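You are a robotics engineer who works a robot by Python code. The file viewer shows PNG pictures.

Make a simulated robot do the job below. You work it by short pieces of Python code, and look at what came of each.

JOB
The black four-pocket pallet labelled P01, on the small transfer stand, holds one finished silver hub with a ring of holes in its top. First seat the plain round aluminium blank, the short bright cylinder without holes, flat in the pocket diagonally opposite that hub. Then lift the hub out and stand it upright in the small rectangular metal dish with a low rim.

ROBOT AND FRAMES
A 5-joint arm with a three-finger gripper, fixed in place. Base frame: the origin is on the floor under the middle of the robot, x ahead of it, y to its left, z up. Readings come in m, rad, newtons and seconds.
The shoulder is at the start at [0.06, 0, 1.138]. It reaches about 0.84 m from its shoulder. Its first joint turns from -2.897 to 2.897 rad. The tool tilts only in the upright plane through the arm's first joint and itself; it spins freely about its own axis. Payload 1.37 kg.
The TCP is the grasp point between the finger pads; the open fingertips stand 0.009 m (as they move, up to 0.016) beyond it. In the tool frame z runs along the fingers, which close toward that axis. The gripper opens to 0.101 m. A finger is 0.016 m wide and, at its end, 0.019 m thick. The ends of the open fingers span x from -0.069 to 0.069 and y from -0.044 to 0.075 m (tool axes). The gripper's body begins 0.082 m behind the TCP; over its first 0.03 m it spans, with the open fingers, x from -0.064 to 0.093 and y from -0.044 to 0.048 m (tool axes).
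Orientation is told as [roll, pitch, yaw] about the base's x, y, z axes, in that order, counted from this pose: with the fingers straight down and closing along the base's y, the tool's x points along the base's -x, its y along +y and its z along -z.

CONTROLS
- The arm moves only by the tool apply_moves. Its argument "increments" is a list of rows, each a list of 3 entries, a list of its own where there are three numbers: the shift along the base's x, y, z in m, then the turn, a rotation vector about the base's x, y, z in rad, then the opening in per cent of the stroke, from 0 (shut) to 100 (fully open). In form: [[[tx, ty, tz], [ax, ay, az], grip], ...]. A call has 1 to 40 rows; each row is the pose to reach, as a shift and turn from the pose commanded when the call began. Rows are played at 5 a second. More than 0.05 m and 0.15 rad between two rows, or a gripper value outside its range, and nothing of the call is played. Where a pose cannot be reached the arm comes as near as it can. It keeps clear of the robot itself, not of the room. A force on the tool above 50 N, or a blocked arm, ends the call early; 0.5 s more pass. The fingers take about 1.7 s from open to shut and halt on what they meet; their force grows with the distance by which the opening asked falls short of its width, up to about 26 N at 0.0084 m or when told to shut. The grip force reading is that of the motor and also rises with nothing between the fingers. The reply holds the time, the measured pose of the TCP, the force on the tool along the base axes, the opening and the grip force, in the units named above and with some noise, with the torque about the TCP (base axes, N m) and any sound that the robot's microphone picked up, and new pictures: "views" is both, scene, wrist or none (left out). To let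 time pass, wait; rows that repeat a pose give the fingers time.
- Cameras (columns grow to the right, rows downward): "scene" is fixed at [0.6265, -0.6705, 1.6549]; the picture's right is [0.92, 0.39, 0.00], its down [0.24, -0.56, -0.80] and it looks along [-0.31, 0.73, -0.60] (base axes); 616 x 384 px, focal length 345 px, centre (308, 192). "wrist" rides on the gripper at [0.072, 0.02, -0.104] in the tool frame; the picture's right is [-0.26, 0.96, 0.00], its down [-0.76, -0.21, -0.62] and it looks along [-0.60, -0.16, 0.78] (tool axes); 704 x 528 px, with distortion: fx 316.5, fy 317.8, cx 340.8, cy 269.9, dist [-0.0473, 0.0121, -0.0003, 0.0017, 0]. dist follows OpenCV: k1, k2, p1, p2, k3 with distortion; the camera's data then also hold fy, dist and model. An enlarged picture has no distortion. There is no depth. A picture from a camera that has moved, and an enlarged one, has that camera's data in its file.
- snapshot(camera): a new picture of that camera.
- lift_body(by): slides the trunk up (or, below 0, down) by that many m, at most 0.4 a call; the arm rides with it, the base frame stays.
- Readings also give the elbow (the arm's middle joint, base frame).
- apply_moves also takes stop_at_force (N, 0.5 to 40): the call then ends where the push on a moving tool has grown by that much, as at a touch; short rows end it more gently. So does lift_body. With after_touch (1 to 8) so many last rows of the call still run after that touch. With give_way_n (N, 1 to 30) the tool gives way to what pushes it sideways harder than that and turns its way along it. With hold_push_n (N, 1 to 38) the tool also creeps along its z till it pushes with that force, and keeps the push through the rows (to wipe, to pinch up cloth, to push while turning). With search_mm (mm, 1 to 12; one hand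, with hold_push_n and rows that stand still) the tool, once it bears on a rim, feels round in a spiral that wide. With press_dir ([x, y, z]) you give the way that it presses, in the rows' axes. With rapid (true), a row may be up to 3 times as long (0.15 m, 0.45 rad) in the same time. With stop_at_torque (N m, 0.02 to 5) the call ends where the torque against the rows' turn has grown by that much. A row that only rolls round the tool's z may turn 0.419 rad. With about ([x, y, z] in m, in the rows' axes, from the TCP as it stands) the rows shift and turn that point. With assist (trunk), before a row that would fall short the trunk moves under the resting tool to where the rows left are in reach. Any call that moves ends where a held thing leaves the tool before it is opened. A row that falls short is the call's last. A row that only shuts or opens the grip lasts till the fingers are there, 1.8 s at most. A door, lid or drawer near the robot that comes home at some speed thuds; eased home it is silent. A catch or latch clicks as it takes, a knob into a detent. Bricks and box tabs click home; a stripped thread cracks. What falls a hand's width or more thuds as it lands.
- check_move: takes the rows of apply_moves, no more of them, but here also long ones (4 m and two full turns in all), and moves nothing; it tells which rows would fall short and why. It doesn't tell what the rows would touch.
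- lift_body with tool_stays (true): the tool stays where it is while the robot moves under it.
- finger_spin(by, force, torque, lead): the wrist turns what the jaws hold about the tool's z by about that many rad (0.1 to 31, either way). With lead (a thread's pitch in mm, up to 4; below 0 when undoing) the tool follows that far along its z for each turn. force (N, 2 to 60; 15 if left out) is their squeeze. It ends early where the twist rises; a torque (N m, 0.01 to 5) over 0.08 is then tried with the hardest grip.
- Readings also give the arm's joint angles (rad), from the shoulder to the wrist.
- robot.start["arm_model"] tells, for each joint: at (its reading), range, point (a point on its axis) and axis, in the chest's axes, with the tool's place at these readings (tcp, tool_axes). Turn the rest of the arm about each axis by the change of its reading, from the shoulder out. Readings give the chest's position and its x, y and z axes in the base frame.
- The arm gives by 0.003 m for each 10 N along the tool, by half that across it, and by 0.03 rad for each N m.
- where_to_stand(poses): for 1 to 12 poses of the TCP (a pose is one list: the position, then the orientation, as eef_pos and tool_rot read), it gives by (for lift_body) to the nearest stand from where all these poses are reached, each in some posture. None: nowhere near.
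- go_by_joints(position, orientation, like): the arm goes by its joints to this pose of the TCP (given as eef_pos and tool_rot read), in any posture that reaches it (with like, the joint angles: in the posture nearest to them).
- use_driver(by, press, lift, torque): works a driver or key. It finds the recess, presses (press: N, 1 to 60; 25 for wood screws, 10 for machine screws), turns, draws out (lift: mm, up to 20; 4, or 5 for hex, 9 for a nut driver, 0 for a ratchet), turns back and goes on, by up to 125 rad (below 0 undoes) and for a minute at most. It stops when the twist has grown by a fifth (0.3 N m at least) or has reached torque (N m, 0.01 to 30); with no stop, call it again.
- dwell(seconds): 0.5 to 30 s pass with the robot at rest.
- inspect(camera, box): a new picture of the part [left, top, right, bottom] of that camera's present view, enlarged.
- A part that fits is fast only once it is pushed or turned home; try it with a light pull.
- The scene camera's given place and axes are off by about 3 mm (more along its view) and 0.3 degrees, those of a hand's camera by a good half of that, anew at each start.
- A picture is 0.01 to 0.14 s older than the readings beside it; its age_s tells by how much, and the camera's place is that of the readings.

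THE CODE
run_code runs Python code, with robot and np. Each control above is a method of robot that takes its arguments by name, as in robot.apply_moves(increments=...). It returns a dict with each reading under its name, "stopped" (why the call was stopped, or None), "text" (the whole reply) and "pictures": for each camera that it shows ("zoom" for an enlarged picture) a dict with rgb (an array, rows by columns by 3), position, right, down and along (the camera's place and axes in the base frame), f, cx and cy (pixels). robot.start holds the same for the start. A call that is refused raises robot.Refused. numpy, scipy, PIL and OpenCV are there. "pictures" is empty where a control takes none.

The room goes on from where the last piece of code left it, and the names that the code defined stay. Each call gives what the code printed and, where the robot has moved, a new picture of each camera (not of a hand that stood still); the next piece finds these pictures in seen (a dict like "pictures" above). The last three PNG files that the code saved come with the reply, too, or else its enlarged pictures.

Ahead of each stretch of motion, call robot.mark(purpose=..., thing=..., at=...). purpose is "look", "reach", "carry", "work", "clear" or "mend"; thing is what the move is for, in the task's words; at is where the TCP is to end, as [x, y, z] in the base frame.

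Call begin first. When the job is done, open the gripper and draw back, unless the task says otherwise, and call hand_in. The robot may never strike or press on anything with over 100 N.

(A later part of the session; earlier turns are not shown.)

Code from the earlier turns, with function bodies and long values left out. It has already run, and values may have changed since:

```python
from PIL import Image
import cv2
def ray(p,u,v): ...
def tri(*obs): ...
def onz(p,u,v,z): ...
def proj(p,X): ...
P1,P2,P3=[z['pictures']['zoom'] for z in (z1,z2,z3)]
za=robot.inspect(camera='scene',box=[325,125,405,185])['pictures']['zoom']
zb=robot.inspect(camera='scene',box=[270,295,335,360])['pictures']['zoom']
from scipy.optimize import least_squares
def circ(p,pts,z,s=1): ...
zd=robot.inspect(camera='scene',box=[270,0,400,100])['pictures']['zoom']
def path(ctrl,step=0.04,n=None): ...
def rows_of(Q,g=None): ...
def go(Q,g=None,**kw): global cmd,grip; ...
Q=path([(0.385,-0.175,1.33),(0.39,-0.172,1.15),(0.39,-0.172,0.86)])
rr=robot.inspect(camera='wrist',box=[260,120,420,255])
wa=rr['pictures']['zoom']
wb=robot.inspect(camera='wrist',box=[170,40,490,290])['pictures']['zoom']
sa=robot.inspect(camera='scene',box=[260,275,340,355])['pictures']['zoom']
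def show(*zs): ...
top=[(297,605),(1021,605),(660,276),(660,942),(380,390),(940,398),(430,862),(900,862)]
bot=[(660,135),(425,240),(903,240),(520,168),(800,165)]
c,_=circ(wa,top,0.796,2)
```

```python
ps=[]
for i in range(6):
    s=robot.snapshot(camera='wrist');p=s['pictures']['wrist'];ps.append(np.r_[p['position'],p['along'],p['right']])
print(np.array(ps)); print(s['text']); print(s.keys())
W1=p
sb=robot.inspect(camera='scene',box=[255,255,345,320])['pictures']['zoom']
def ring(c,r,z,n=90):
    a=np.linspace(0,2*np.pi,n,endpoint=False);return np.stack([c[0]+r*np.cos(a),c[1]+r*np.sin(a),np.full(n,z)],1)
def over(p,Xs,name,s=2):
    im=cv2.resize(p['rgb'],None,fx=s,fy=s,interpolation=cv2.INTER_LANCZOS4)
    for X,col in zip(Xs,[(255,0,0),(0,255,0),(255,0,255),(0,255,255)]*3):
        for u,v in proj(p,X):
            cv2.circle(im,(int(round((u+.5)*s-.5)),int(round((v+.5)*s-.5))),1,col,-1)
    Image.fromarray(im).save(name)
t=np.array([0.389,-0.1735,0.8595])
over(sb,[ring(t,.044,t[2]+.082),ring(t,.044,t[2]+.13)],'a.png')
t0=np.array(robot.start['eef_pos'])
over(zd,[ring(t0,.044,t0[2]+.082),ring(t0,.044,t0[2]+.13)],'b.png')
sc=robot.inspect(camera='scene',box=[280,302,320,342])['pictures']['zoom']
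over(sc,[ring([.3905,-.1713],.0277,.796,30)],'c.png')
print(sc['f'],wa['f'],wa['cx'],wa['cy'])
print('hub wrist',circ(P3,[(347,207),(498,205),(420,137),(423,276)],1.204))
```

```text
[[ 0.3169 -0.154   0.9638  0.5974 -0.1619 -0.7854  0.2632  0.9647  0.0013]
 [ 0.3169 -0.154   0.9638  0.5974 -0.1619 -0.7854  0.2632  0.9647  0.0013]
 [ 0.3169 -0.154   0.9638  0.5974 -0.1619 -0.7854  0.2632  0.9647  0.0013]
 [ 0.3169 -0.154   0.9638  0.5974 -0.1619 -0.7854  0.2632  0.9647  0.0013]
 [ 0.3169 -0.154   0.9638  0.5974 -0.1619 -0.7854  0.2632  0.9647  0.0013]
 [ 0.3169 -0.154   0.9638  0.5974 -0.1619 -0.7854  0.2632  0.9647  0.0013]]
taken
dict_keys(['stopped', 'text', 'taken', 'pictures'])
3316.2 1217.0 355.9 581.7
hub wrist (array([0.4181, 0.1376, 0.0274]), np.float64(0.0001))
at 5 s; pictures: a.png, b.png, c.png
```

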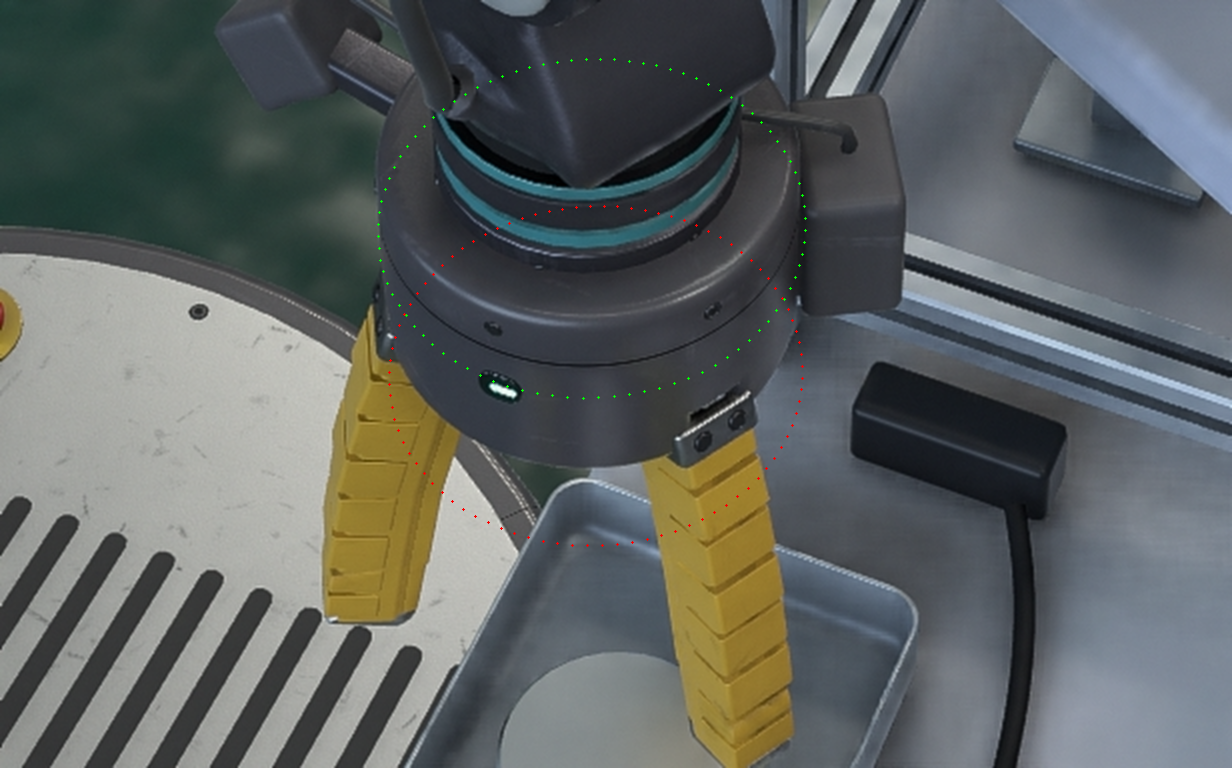

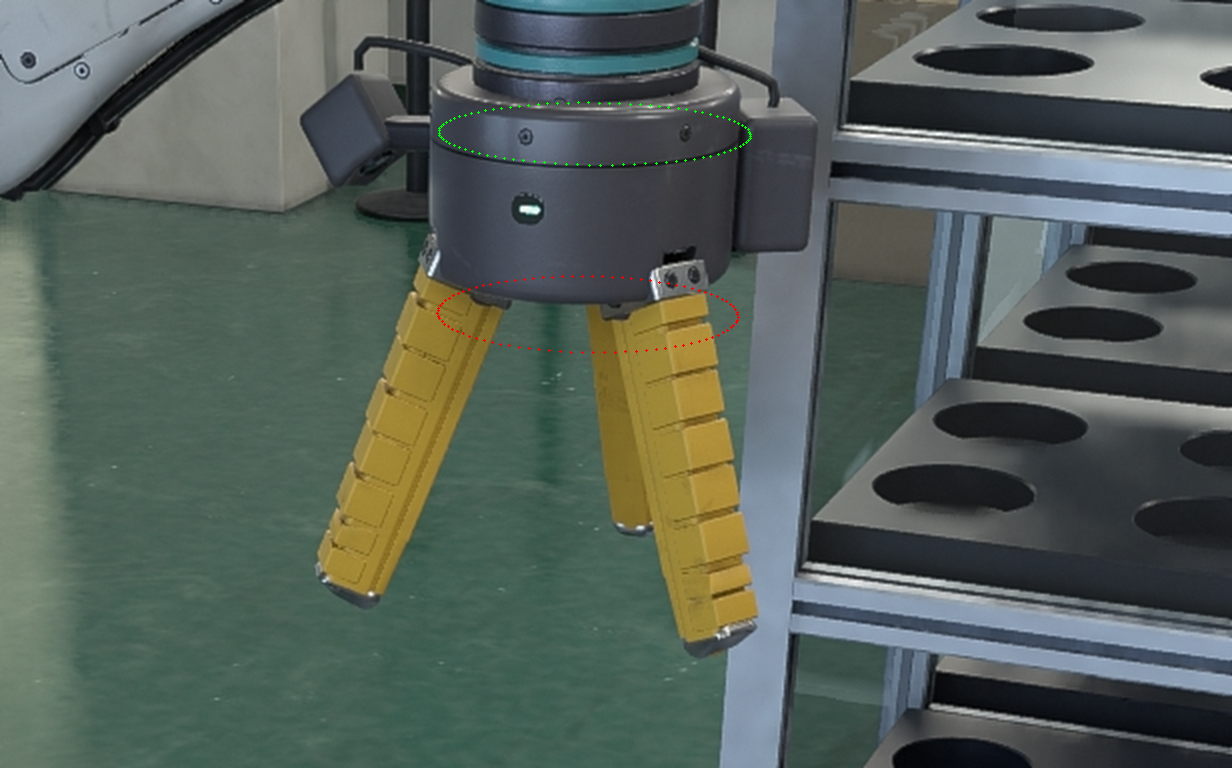

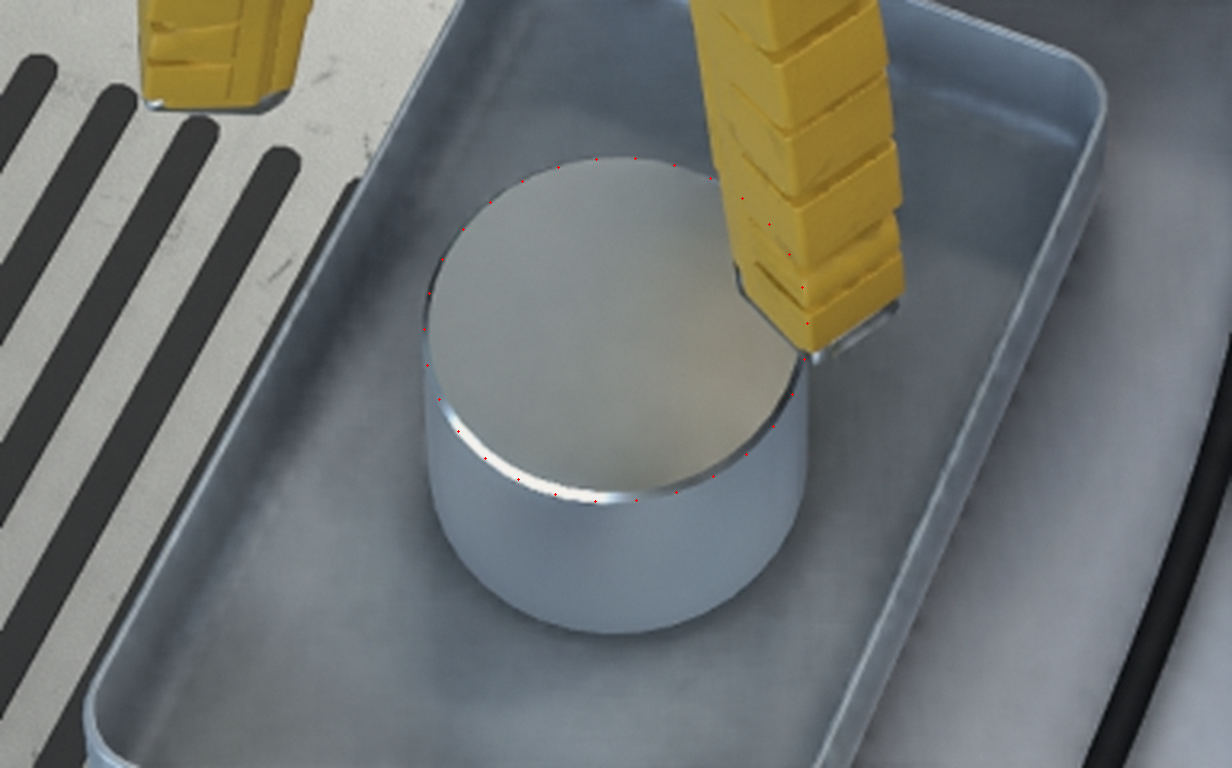

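```python
from scipy.spatial.transform import Rotation as Rot
def h(pts,s=2): return [((u+.5)/s-.5,(v+.5)/s-.5) for u,v in pts]
class Fit:
    def __init__(s): s.i={};s.x0=[];s.sig=[]
    def add(s,n,v,sig=np.inf):
        v=np.atleast_1d(np.array(v,float));s.i[n]=slice(len(s.x0),len(s.x0)+len(v));s.x0+=list(v);s.sig+=list(np.broadcast_to(sig,len(v)))
    def solve(s,f):
        x0=np.array(s.x0);sig=np.array(s.sig)
        r=least_squares(lambda x:np.r_[np.concatenate([np.ravel(a) for a in f({n:x[k] for n,k in s.i.items()})]),(x-x0)/sig],x0,x_scale=1e-3,loss='soft_l1',f_scale=2)
        sd=np.sqrt(np.diag(np.linalg.pinv(r.jac.T@r.jac)))
        s.v={n:r.x[k] for n,k in s.i.items()};s.sd={n:sd[k] for n,k in s.i.items()};s.r=r;return s.v
def adj(p,*ds):
    d=sum(ds);R=Rot.from_rotvec(d[3:]).as_matrix();q=dict(p);q['position']=p['position']+d[:3]
    for k in('right','down','along'):q[k]=R@p[k]
    return q
def cres(p,pts,c,r,z,px=0.7):
    out=[]
    for u,v in pts:
        X=onz(p,u,v,z);n=(X[:2]-c[:2]);n/=np.linalg.norm(n);Y=np.r_[c[:2]+r*n,z]
        a,b=proj(p,[Y,Y+1e-4*np.array([-n[1],n[0],0])]);t=(b-a)/np.linalg.norm(b-a)
        out.append(((u-a[0])*t[1]-(v-a[1])*t[0])/px)
    return np.array(out)
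def pres(p,uv,X,px=0.7): return (proj(p,X)[0]-uv)/px
def sil(p,u,v,c,r):
    o,d=ray(p,u,v);n=np.array([-d[1],d[0]]);n/=np.linalg.norm(n);return (abs(n@(c[:2]-o[:2]))-r)/0.0004
T0=np.array([0.3508,0.1112,1.3752]);T1=np.array([0.3888,-0.1735,0.8592])
gf=[((529,210),(501,388)),((525,136),(493,328)),((685,133),(712,310))]
def base():
    F=Fit();F.add('S',np.zeros(6),[.004]*3+[.0052]*3);F.add('W',np.zeros(6),[.0018]*3+[.003]*3)
    for k in '01':F.add('n'+k,np.zeros(6),[.0007]*3+[.0015]*3);F.add('t'+k,np.zeros(3),.0007)
    F.add('rb',.0435);[F.add(f'g{i}',[a,z]) for i,(a,z) in enumerate([(-1.6,.118),(-1.6,.137),(-.5,.137)])]
    F.add('blank',[.396,-.179,.793,.0275]);F.add('hb',.032);F.add('hub',[.418,.138,1.204,.0275]);F.add('zp',1.183);F.add('zf',1.17);F.add('rp',.03)
    F.add('pa',[.418,.048]);F.add('pb',[.515,.048]);F.add('pc',[.515,.138]);F.add('tip',[.334,-.198,.853])
    for i in range(4):F.add(f'h{i}',[.418,.138])
    return F
def model(v):
    S=lambda p:adj(p,v['S']);A=lambda p:adj(p,v['W'],v['n0']);B=lambda p:adj(p,v['W'],v['n1'])
    R=[];rb=v['rb'][0];ta,tb=T0+v['t0'],T1+v['t1']
    for i,(a,b) in enumerate(gf):
        an,z=v[f'g{i}'];X=np.array([rb*np.cos(an),rb*np.sin(an),z])
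        R+=[pres(S(zd),h([a])[0],ta+X),pres(S(sb),h([b])[0],tb+X)]
    R+=[sil(S(zd),*h([(430,170)])[0],ta,rb),sil(S(zd),*h([(739,110)])[0],ta,rb),sil(S(sb),*h([(376,185)])[0],tb,rb),sil(S(sb),*h([(801,190)])[0],tb,rb)]
    b=v['blank']
    R+=[cres(B(wa),h(top),b,b[3],b[2]-.001,1),cres(B(wa),h(bot),b,b[3],b[2]-v['hb'][0]+.001,1)]
    R+=[cres(S(sc),h([(422,330),(615,156),(610,504),(810,345),(480,452),(745,457)]),b,b[3],b[2]-.001,1),cres(S(sc),h([(615,633)]),b,b[3],b[2]-v['hb'][0]+.001,1)]
    R+=[pres(B(wb),h([(285,390)])[0],v['tip'],2),pres(S(sc),h([(147,108)])[0],v['tip'],2)]
    u=v['hub']
    R+=[cres(A(P3),[(346,207),(498.5,205),(420,137),(423,276)],u,u[3],u[2]-.001),cres(S(za),h([(344,197),(608,207),(465,133),(487,269)]),u,u[3],u[2]-.001)]
    for i,(a,c) in enumerate([((414,214),(383,198)),((502,232),(393,243)),((537,174),(463,226)),((452,157),(455,180))]):
        X=np.r_[v[f'h{i}'],u[2]];R+=[pres(S(za),h([a])[0],X),pres(A(P3),c,X)]
    for n,a,c in [('pa',(330,548),(200.5,229)),('pb',(807,656),(267,402)),('pc',(911,426),(451,362.5))]:
        X=np.r_[v[n],v['zf']];R+=[pres(S(za),h([a])[0],X),pres(A(P3),c,X)]
    R+=[cres(S(za),h([(655,587),(980,615),(790,510),(845,689)]),v['pb'],v['rp'][0],v['zp'][0],1),cres(A(P3),[(203,414),(329,418),(262,369),(272,465)],v['pb'],v['rp'][0],v['zp'][0],1)]
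    R+=[cres(S(za),h([(179,487),(489,500),(320,408),(340,575)]),v['pa'],v['rp'][0],v['zp'][0],1),cres(A(P3),[(122,235),(272,245),(190,173),(203,307)],v['pa'],v['rp'][0],v['zp'][0],1)]
    return R
F=base();v=F.solve(model)
for n in v:print(n,v[n],F.sd[n])
print(F.r.cost,len(F.r.fun),np.abs(F.r.fun).max())
```

```text
S [ 0.0022 -0.0054  0.0005 -0.0063 -0.0029 -0.0018] [0.0025 0.0019 0.0027 0.0025 0.0021 0.0028]
W [-0.0014 -0.0001 -0.0001 -0.0014  0.0008 -0.0003] [0.0011 0.0014 0.0017 0.0026 0.0023 0.0024]
n0 [ 0.0001  0.     -0.0001 -0.0001  0.0001 -0.    ] [0.0006 0.0007 0.0007 0.0015 0.0014 0.0014]
t0 [-0.0002 -0.     -0.0001] [0.0006 0.0007 0.0007]
n1 [-0.0003 -0.      0.0001 -0.0002  0.     -0.    ] [0.0006 0.0007 0.0007 0.0015 0.0014 0.0015]
t1 [0.0004 0.0002 0.0001] [0.0006 0.0007 0.0007]
rb [0.0439] [0.0002]
g0 [-1.5675  0.1116] [0.0082 0.0021]
g1 [-1.5983  0.13  ] [0.0083 0.0021]
g2 [-0.5471  0.13  ] [0.0096 0.0021]
blank [ 0.3958 -0.1804  0.7916  0.0279] [0.001  0.0013 0.0021 0.0001]
hb [0.036] [0.0005]
hub [0.4211 0.1372 1.196  0.0284] [0.0009 0.0017 0.0019 0.0002]
zp [1.1759] [0.0019]
zf [1.1621] [0.0019]
rp [0.0307] [0.0001]
pa [0.4212 0.0458] [0.0008 0.0017]
pb [0.519  0.0456] [0.0008 0.0017]
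pc [0.5191 0.1373] [0.0009 0.0019]
tip [ 0.3343 -0.2033  0.8398] [0.0011 0.0013 0.0022]
h0 [0.4117 0.1242] [0.0009 0.0017]
h1 [0.431 0.124] [0.0009 0.0017]
h2 [0.4308 0.151 ] [0.0009 0.0018]
h3 [0.4118 0.1509] [0.0009 0.0017]
14.187880055783301 158 2.3908807403911867
at 5 s; pictures: none, as the robot has not moved
```

```python
S=lambda p:adj(p,v['S']);B=lambda p:adj(p,v['W'],v['n1'])
for z in (0.772,0.775,0.778,0.781):
    print(z,'wrist x-,y+,x+,y-',[onz(B(wb),u/2,w/2,z)[i].round(4) for (u,w),i in zip([(700,283),(1245,400),(900,870),(140,535)],(0,1,0,1))],
     'scene',[onz(S(zb),u/2,w/2,z)[i].round(4) for (u,w),i in zip([(400,253),(720,65),(780,402),(450,621)],(0,1,0,1))])
print([onz(S(zb),450/2,668/2,z)[1].round(4) for z in (.752,.755,.758)])
def rect(x0,x1,y0,y1,z):
    a=np.linspace(0,1,25)[:,None];C=np.array([[x0,y0,z],[x1,y0,z],[x1,y1,z],[x0,y1,z],[x0,y0,z]])
    return np.concatenate([C[i]*(1-a)+C[i+1]*a for i in range(4)])
over(S(zb),[rect(.3468,.4448,-.2595,-.1015,.775)],'a.png');over(B(wb),[rect(.3468,.4448,-.2595,-.1015,.775),ring(T1,.0375,T1[2]-.014),ring(T1,.058,T1[2]-.014)],'b.png')
over(S(sa),[ring(T1,.0375,T1[2]-.014),ring(T1,.058,T1[2]-.014)],'c.png')
```

```text
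0.772 wrist x-,y+,x+,y- [np.float64(0.3471), np.float64(-0.1007), np.float64(0.4468), np.float64(-0.2609)] scene [np.float64(0.3459), np.float64(-0.1009), np.float64(0.4451), np.float64(-0.2586)]
0.775 wrist x-,y+,x+,y- [np.float64(0.3466), np.float64(-0.1015), np.float64(0.4447), np.float64(-0.2593)] scene [np.float64(0.3469), np.float64(-0.1028), np.float64(0.4457), np.float64(-0.26)]
0.778 wrist x-,y+,x+,y- [np.float64(0.3461), np.float64(-0.1023), np.float64(0.4426), np.float64(-0.2576)] scene [np.float64(0.3478), np.float64(-0.1048), np.float64(0.4463), np.float64(-0.2614)]
0.781 wrist x-,y+,x+,y- [np.float64(0.3456), np.float64(-0.1032), np.float64(0.4406), np.float64(-0.2559)] scene [np.float64(0.3488), np.float64(-0.1067), np.float64(0.447), np.float64(-0.2629)]
[np.float64(-0.2591), np.float64(-0.2605), np.float64(-0.2619)]
at 5 s; pictures: a.png, b.png, c.png
```

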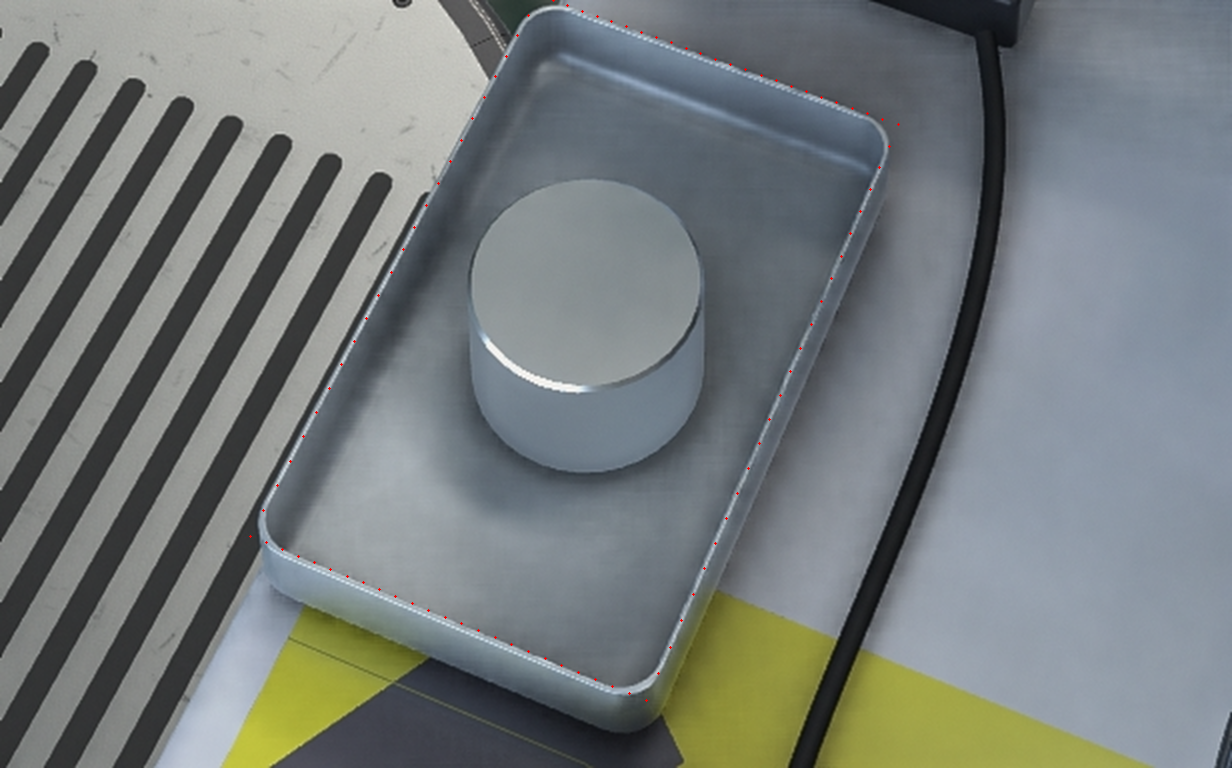

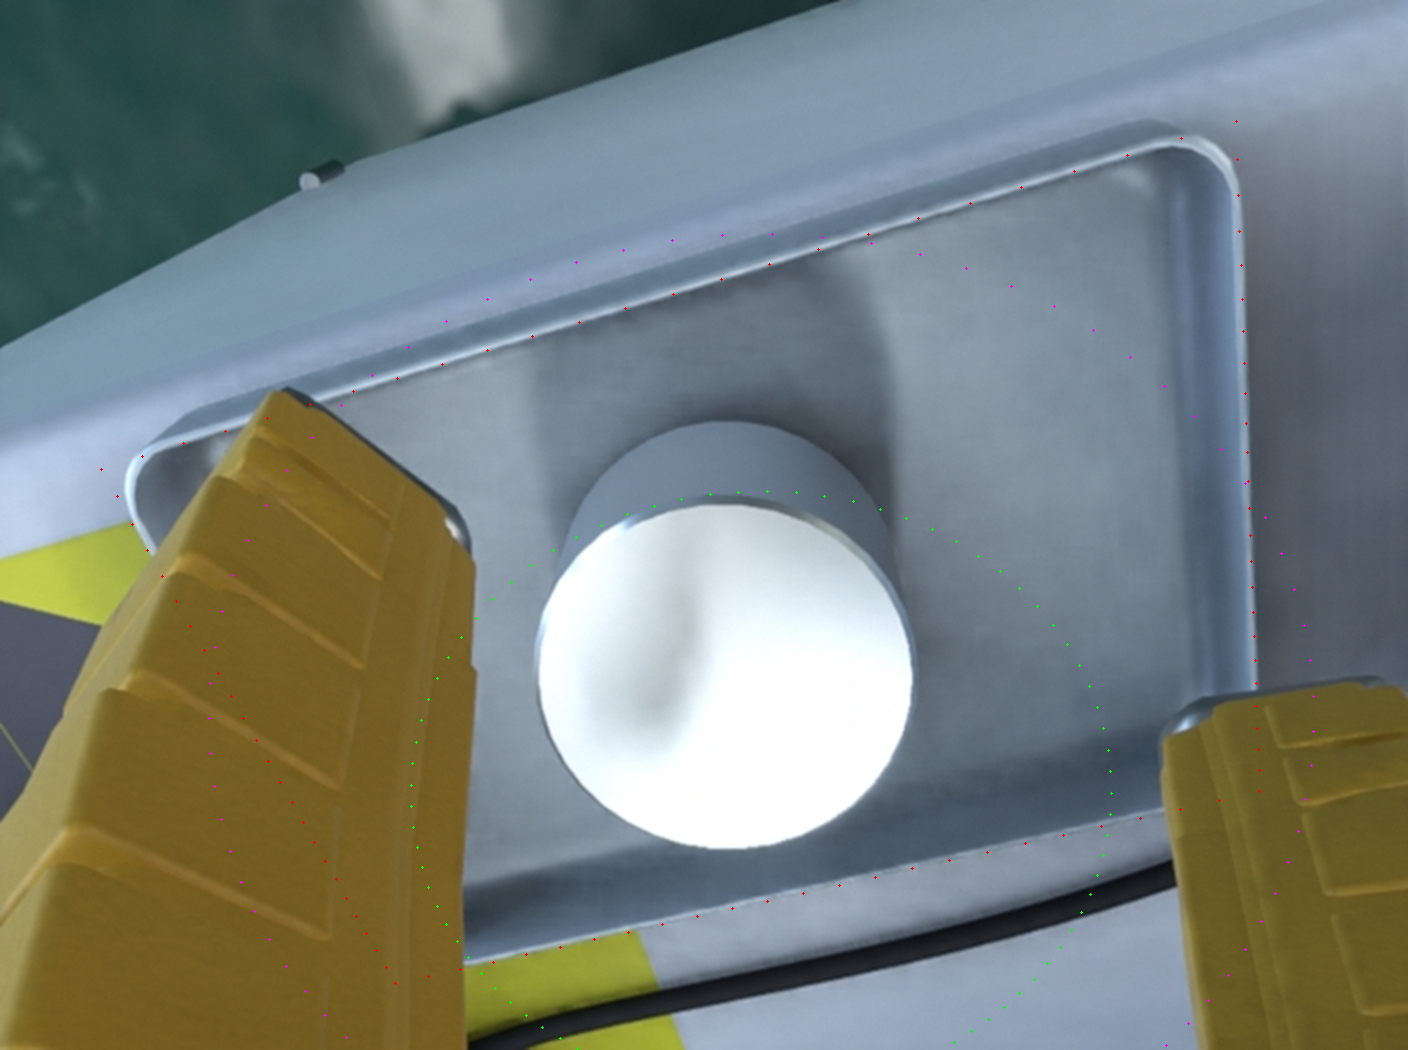

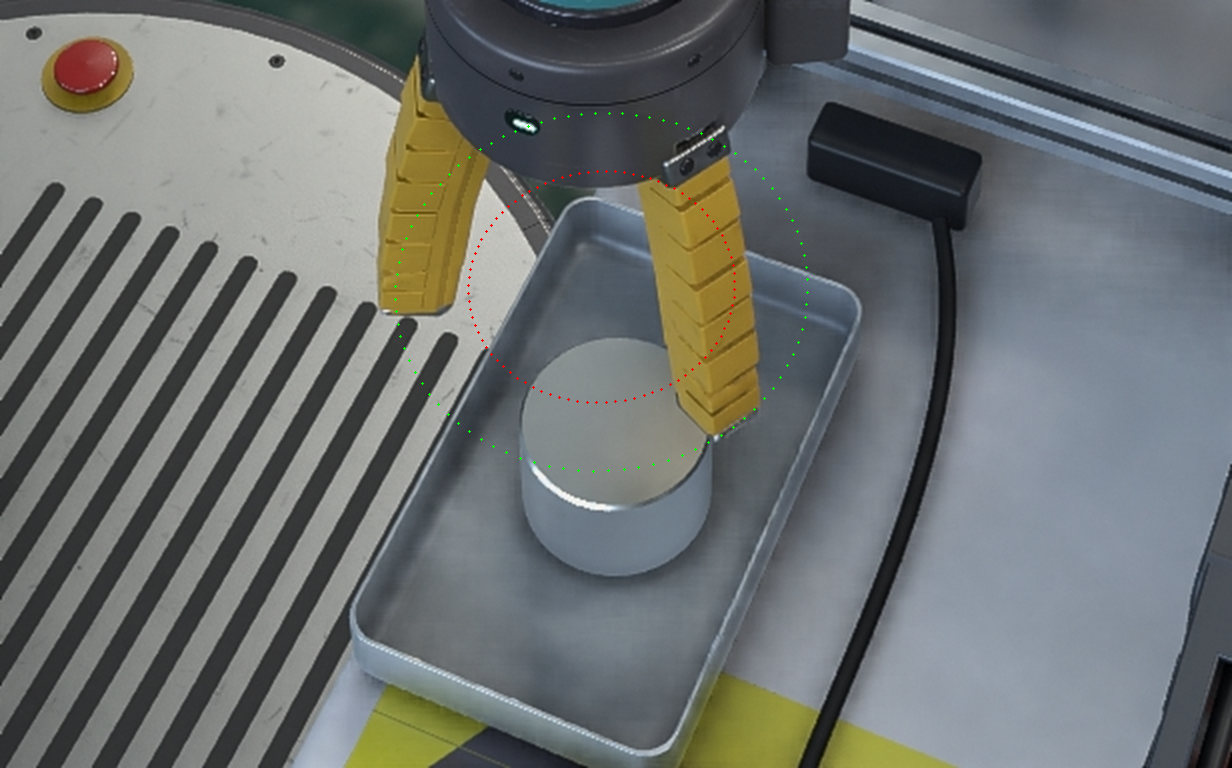

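```python
cmd=np.array([0.3891,-0.1734,0.8592])
robot.mark(purpose='reach',thing='aluminium blank',at=[0.3958,-0.1804,0.792])
Q=path([(0.3958,-0.1804,0.835),(0.3958,-0.1804,0.815),(0.3958,-0.1804,0.792)],n=7)
r=go(Q,np.interp(np.arange(len(Q)),[0,2],[73,68]))
wc=robot.inspect(camera='wrist',box=[220,150,480,345])['pictures']['zoom']
sd_=robot.inspect(camera='scene',box=[270,295,335,360])['pictures']['zoom']
b=v['blank']
over(adj(wc,v['W']),[ring(b,b[3],b[2]-.001)],'a.png');over(S(sd_),[ring(b,b[3],b[2]-.001)],'b.png')
```

```text
clock: 6.3
eef_pos: [0.3962, -0.1809, 0.7907]
tool_rot: [0.001, 0.002, 0.001]
contact_force: [-1.0, -0.8, -0.3]
torque: [0.02, 0.01, 0.04]
opening: 0.0672
grip_force: 2.2
joint angles: [0.492, 1.03, 0.0, 1.958, 0.0, 0.155, -0.494]
elbow: [0.331, -0.1444, 1.2798]
joints allow a turn about the tool's z of: [3.491, -2.443]
trunk travel left (down, up): [-0.537, 0.053]
chest position: [0.0004, -0.0002, 1.1378]
chest axes: [[1.0, 0.0, -0.0001], [0.0, 1.0, 0.0], [0.0001, 0.0, 1.0]]
at 6 s; pictures: scene, wrist, a.png, b.png
```

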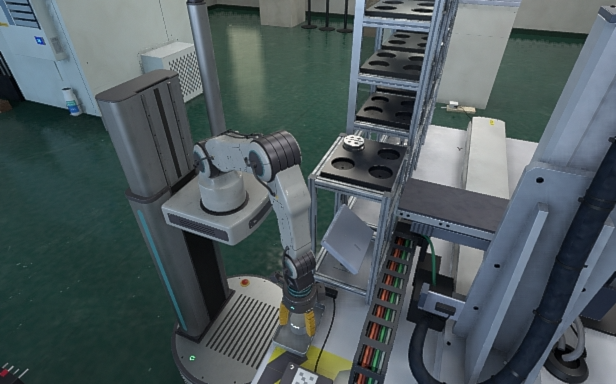

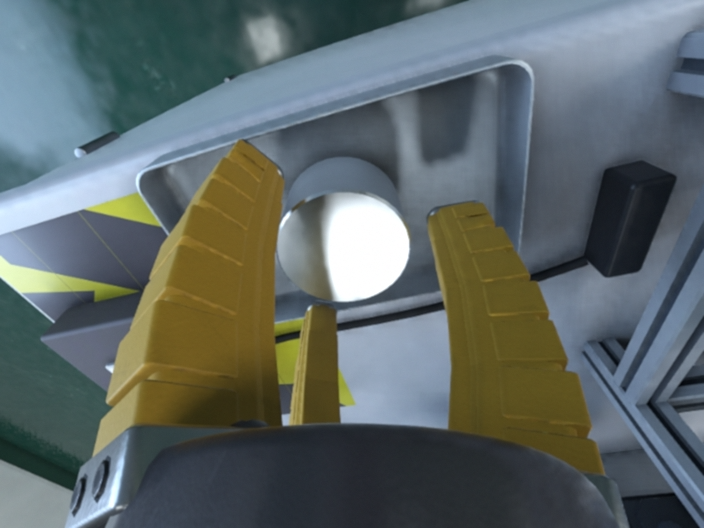

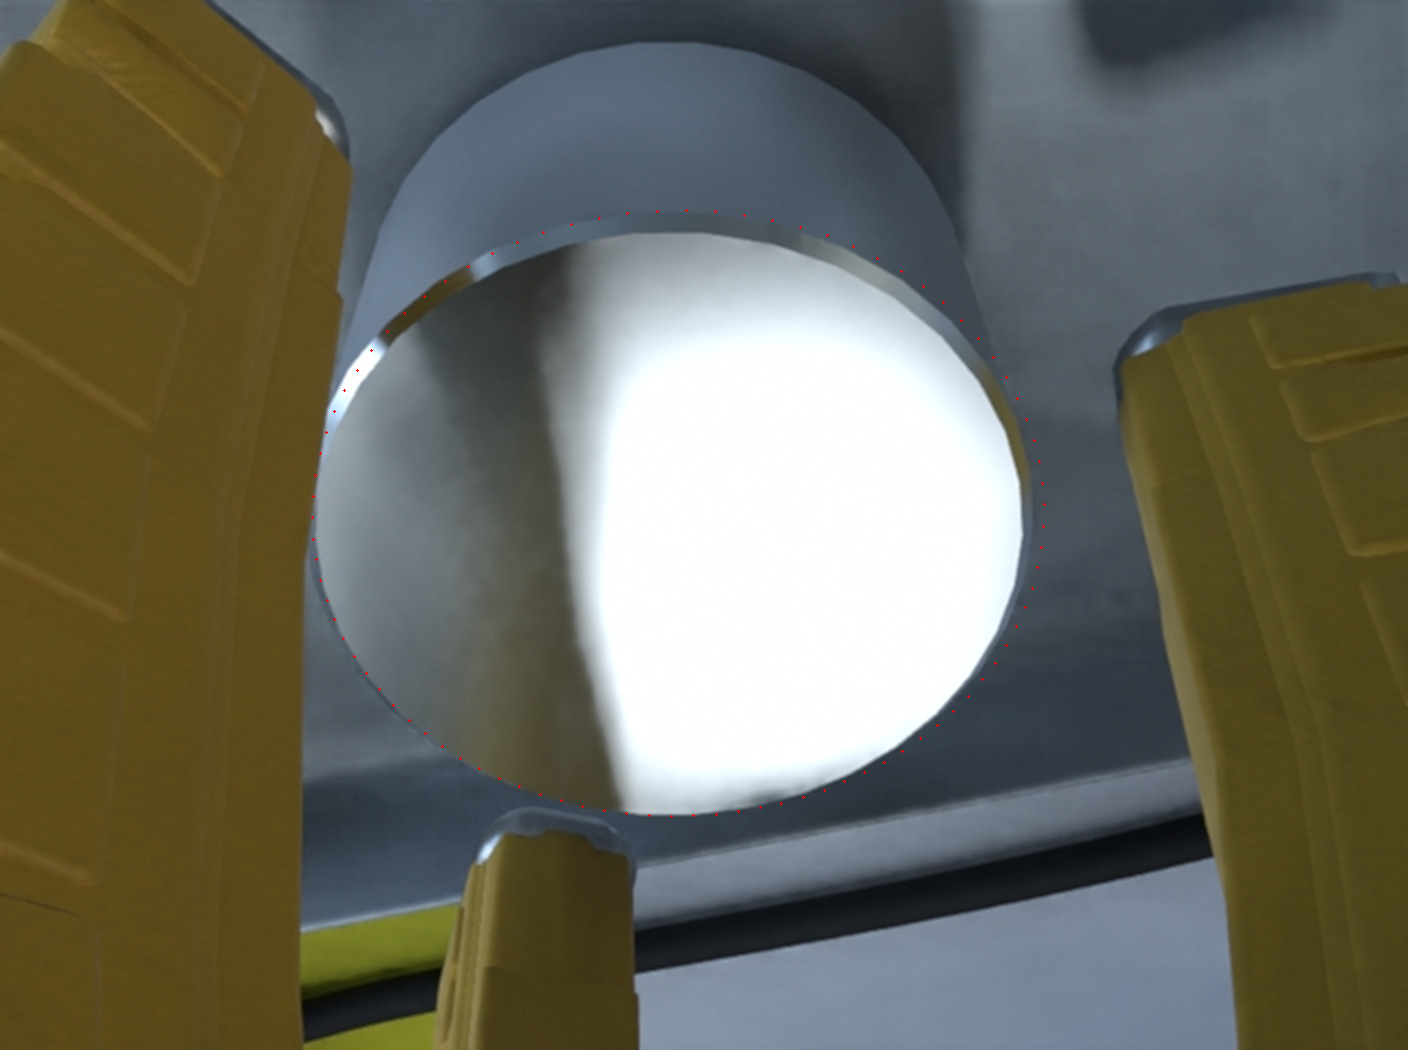

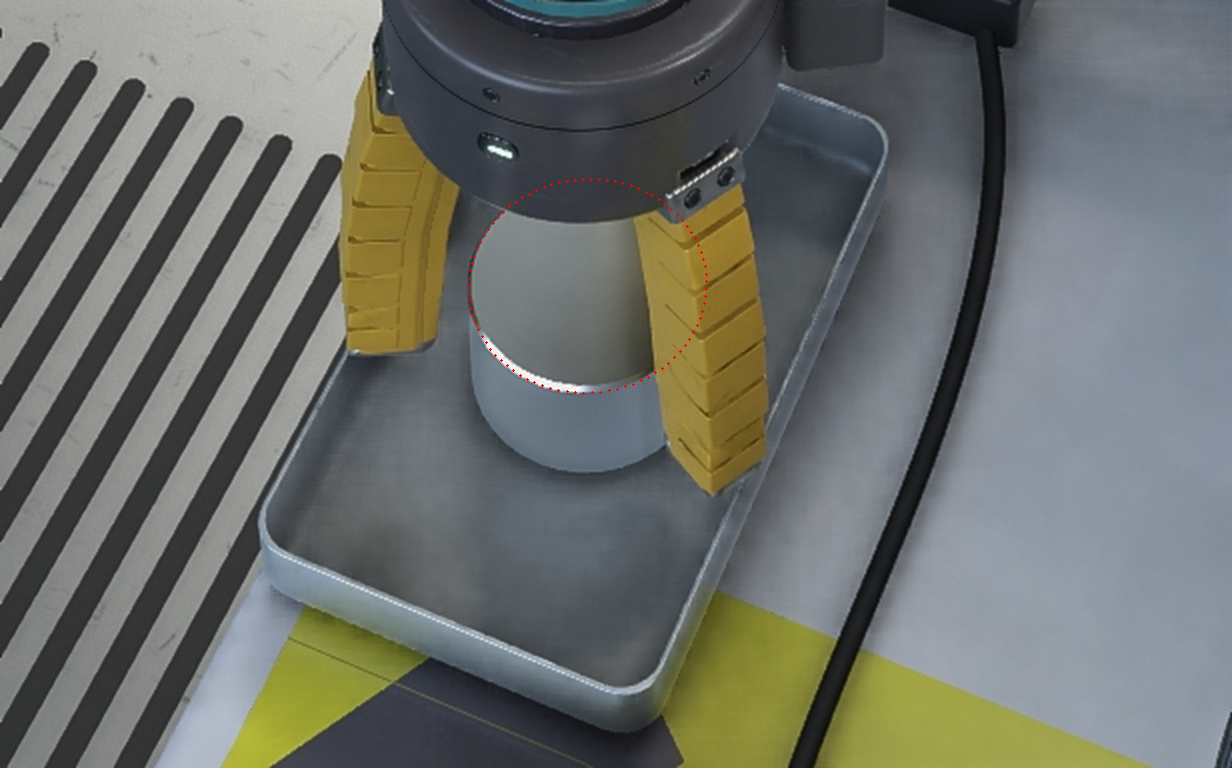

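```python
r=go([cmd.copy()],44)
wd=robot.inspect(camera='wrist',box=[220,150,480,345])['pictures']['zoom']
se=robot.inspect(camera='scene',box=[270,295,335,360])['pictures']['zoom']
over(adj(wd,v['W']),[ring(b,b[3],b[2]-.001)],'a.png');over(S(se),[ring(b,b[3],b[2]-.001)],'b.png')
```

```text
clock: 7.7
eef_pos: [0.3957, -0.181, 0.7926]
tool_rot: [0.001, 0.002, 0.001]
contact_force: [0.9, -0.7, 0.4]
mean force: [-0.19, 0.18, 0.61]
torque: [0.01, 0.0, 0.02]
opening: 0.0493
grip_force: 21.6
joint angles: [0.492, 1.026, 0.0, 1.962, 0.0, 0.155, -0.494]
elbow: [0.3311, -0.1482, 1.2826]
joints allow a turn about the tool's z of: [3.491, -2.443]
trunk travel left (down, up): [-0.537, 0.053]
chest position: [0.0003, -0.0002, 1.1378]
chest axes: [[1.0, 0.0, 0.0], [0.0, 1.0, -0.0001], [0.0, 0.0001, 1.0]]
at 8 s; pictures: scene, wrist, a.png, b.png
```

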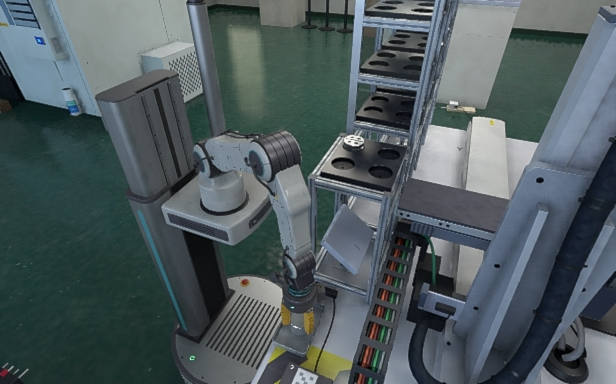

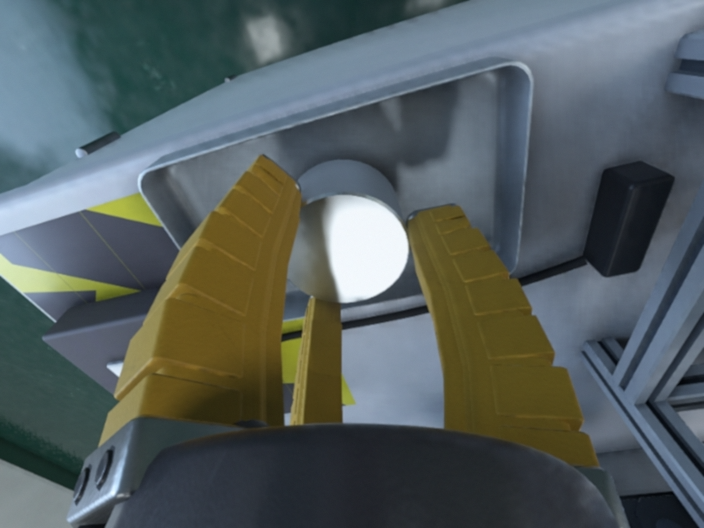

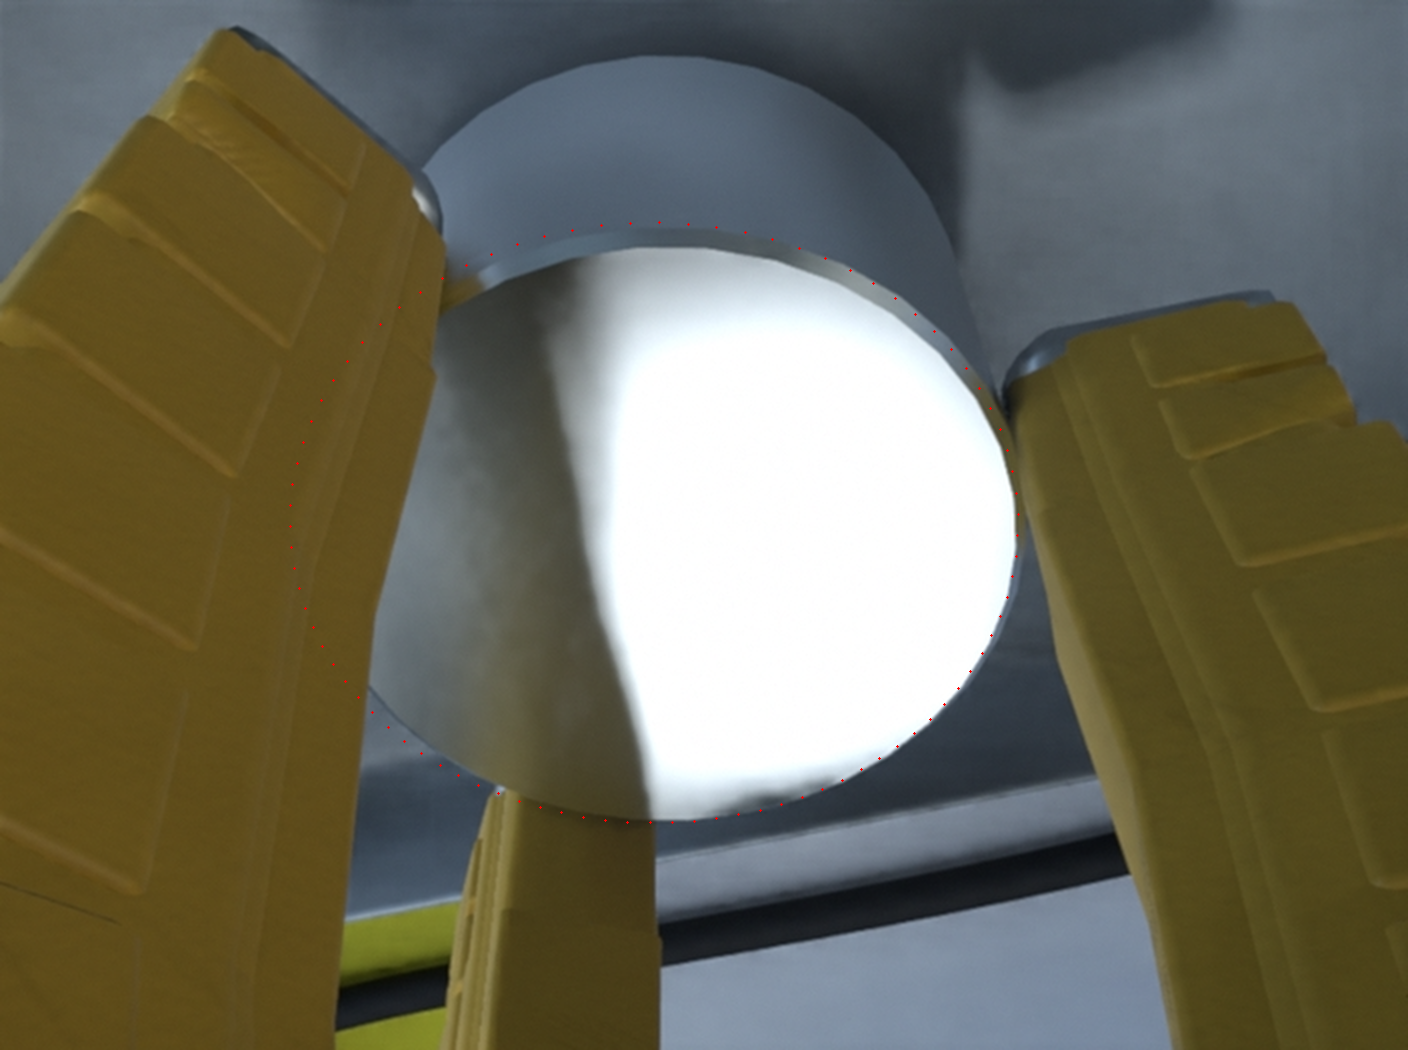

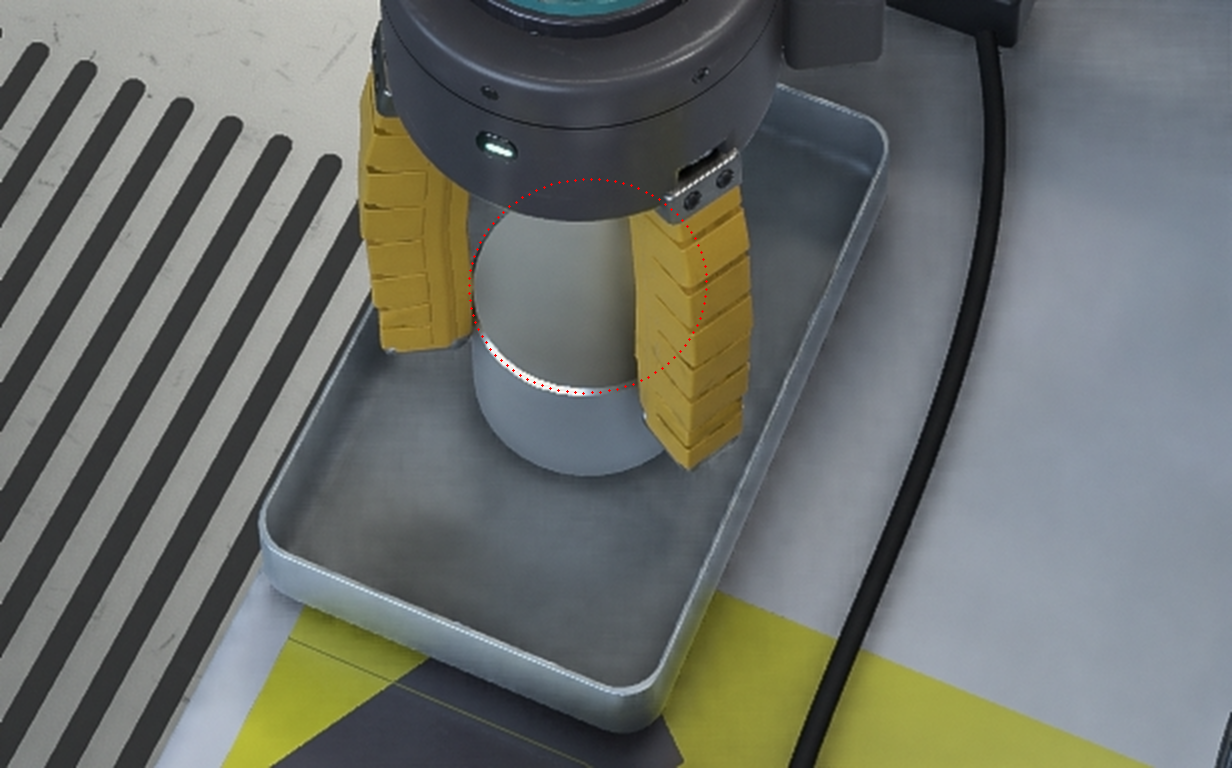

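```python
robot.mark(purpose='carry',thing='aluminium blank',at=[0.519,0.0456,1.198])
Q=path([(0.3958,-0.1804,0.832)],n=4)
r=go(Q,38)
we=robot.inspect(camera='wrist',box=[220,150,480,345])['pictures']['zoom']
sf=robot.inspect(camera='scene',box=[270,285,335,350])['pictures']['zoom']
over(adj(we,v['W']),[ring(b,b[3],b[2]-.001+.04),ring(b,b[3],b[2]-.035+.04)],'a.png');over(S(sf),[ring(b,b[3],b[2]-.001+.04),ring(b,b[3],b[2]-.035+.04)],'b.png')
```

```text
clock: 9.0
eef_pos: [0.3957, -0.1803, 0.8327]
tool_rot: [0.001, 0.003, 0.001]
contact_force: [0.5, 0.4, -2.2]
torque: [-0.02, 0.01, -0.01]
opening: 0.048
grip_force: 25.1
joint angles: [0.494, 0.913, 0.0, 2.004, 0.0, 0.229, -0.496]
elbow: [0.3152, -0.1365, 1.3146]
joints allow a turn about the tool's z of: [3.491, -2.443]
trunk travel left (down, up): [-0.537, 0.053]
chest position: [0.0004, -0.0003, 1.1378]
chest axes: [[1.0, 0.0, -0.0001], [0.0, 1.0, 0.0], [0.0001, 0.0, 1.0]]
at 9 s; pictures: scene, wrist, a.png, b.png
```

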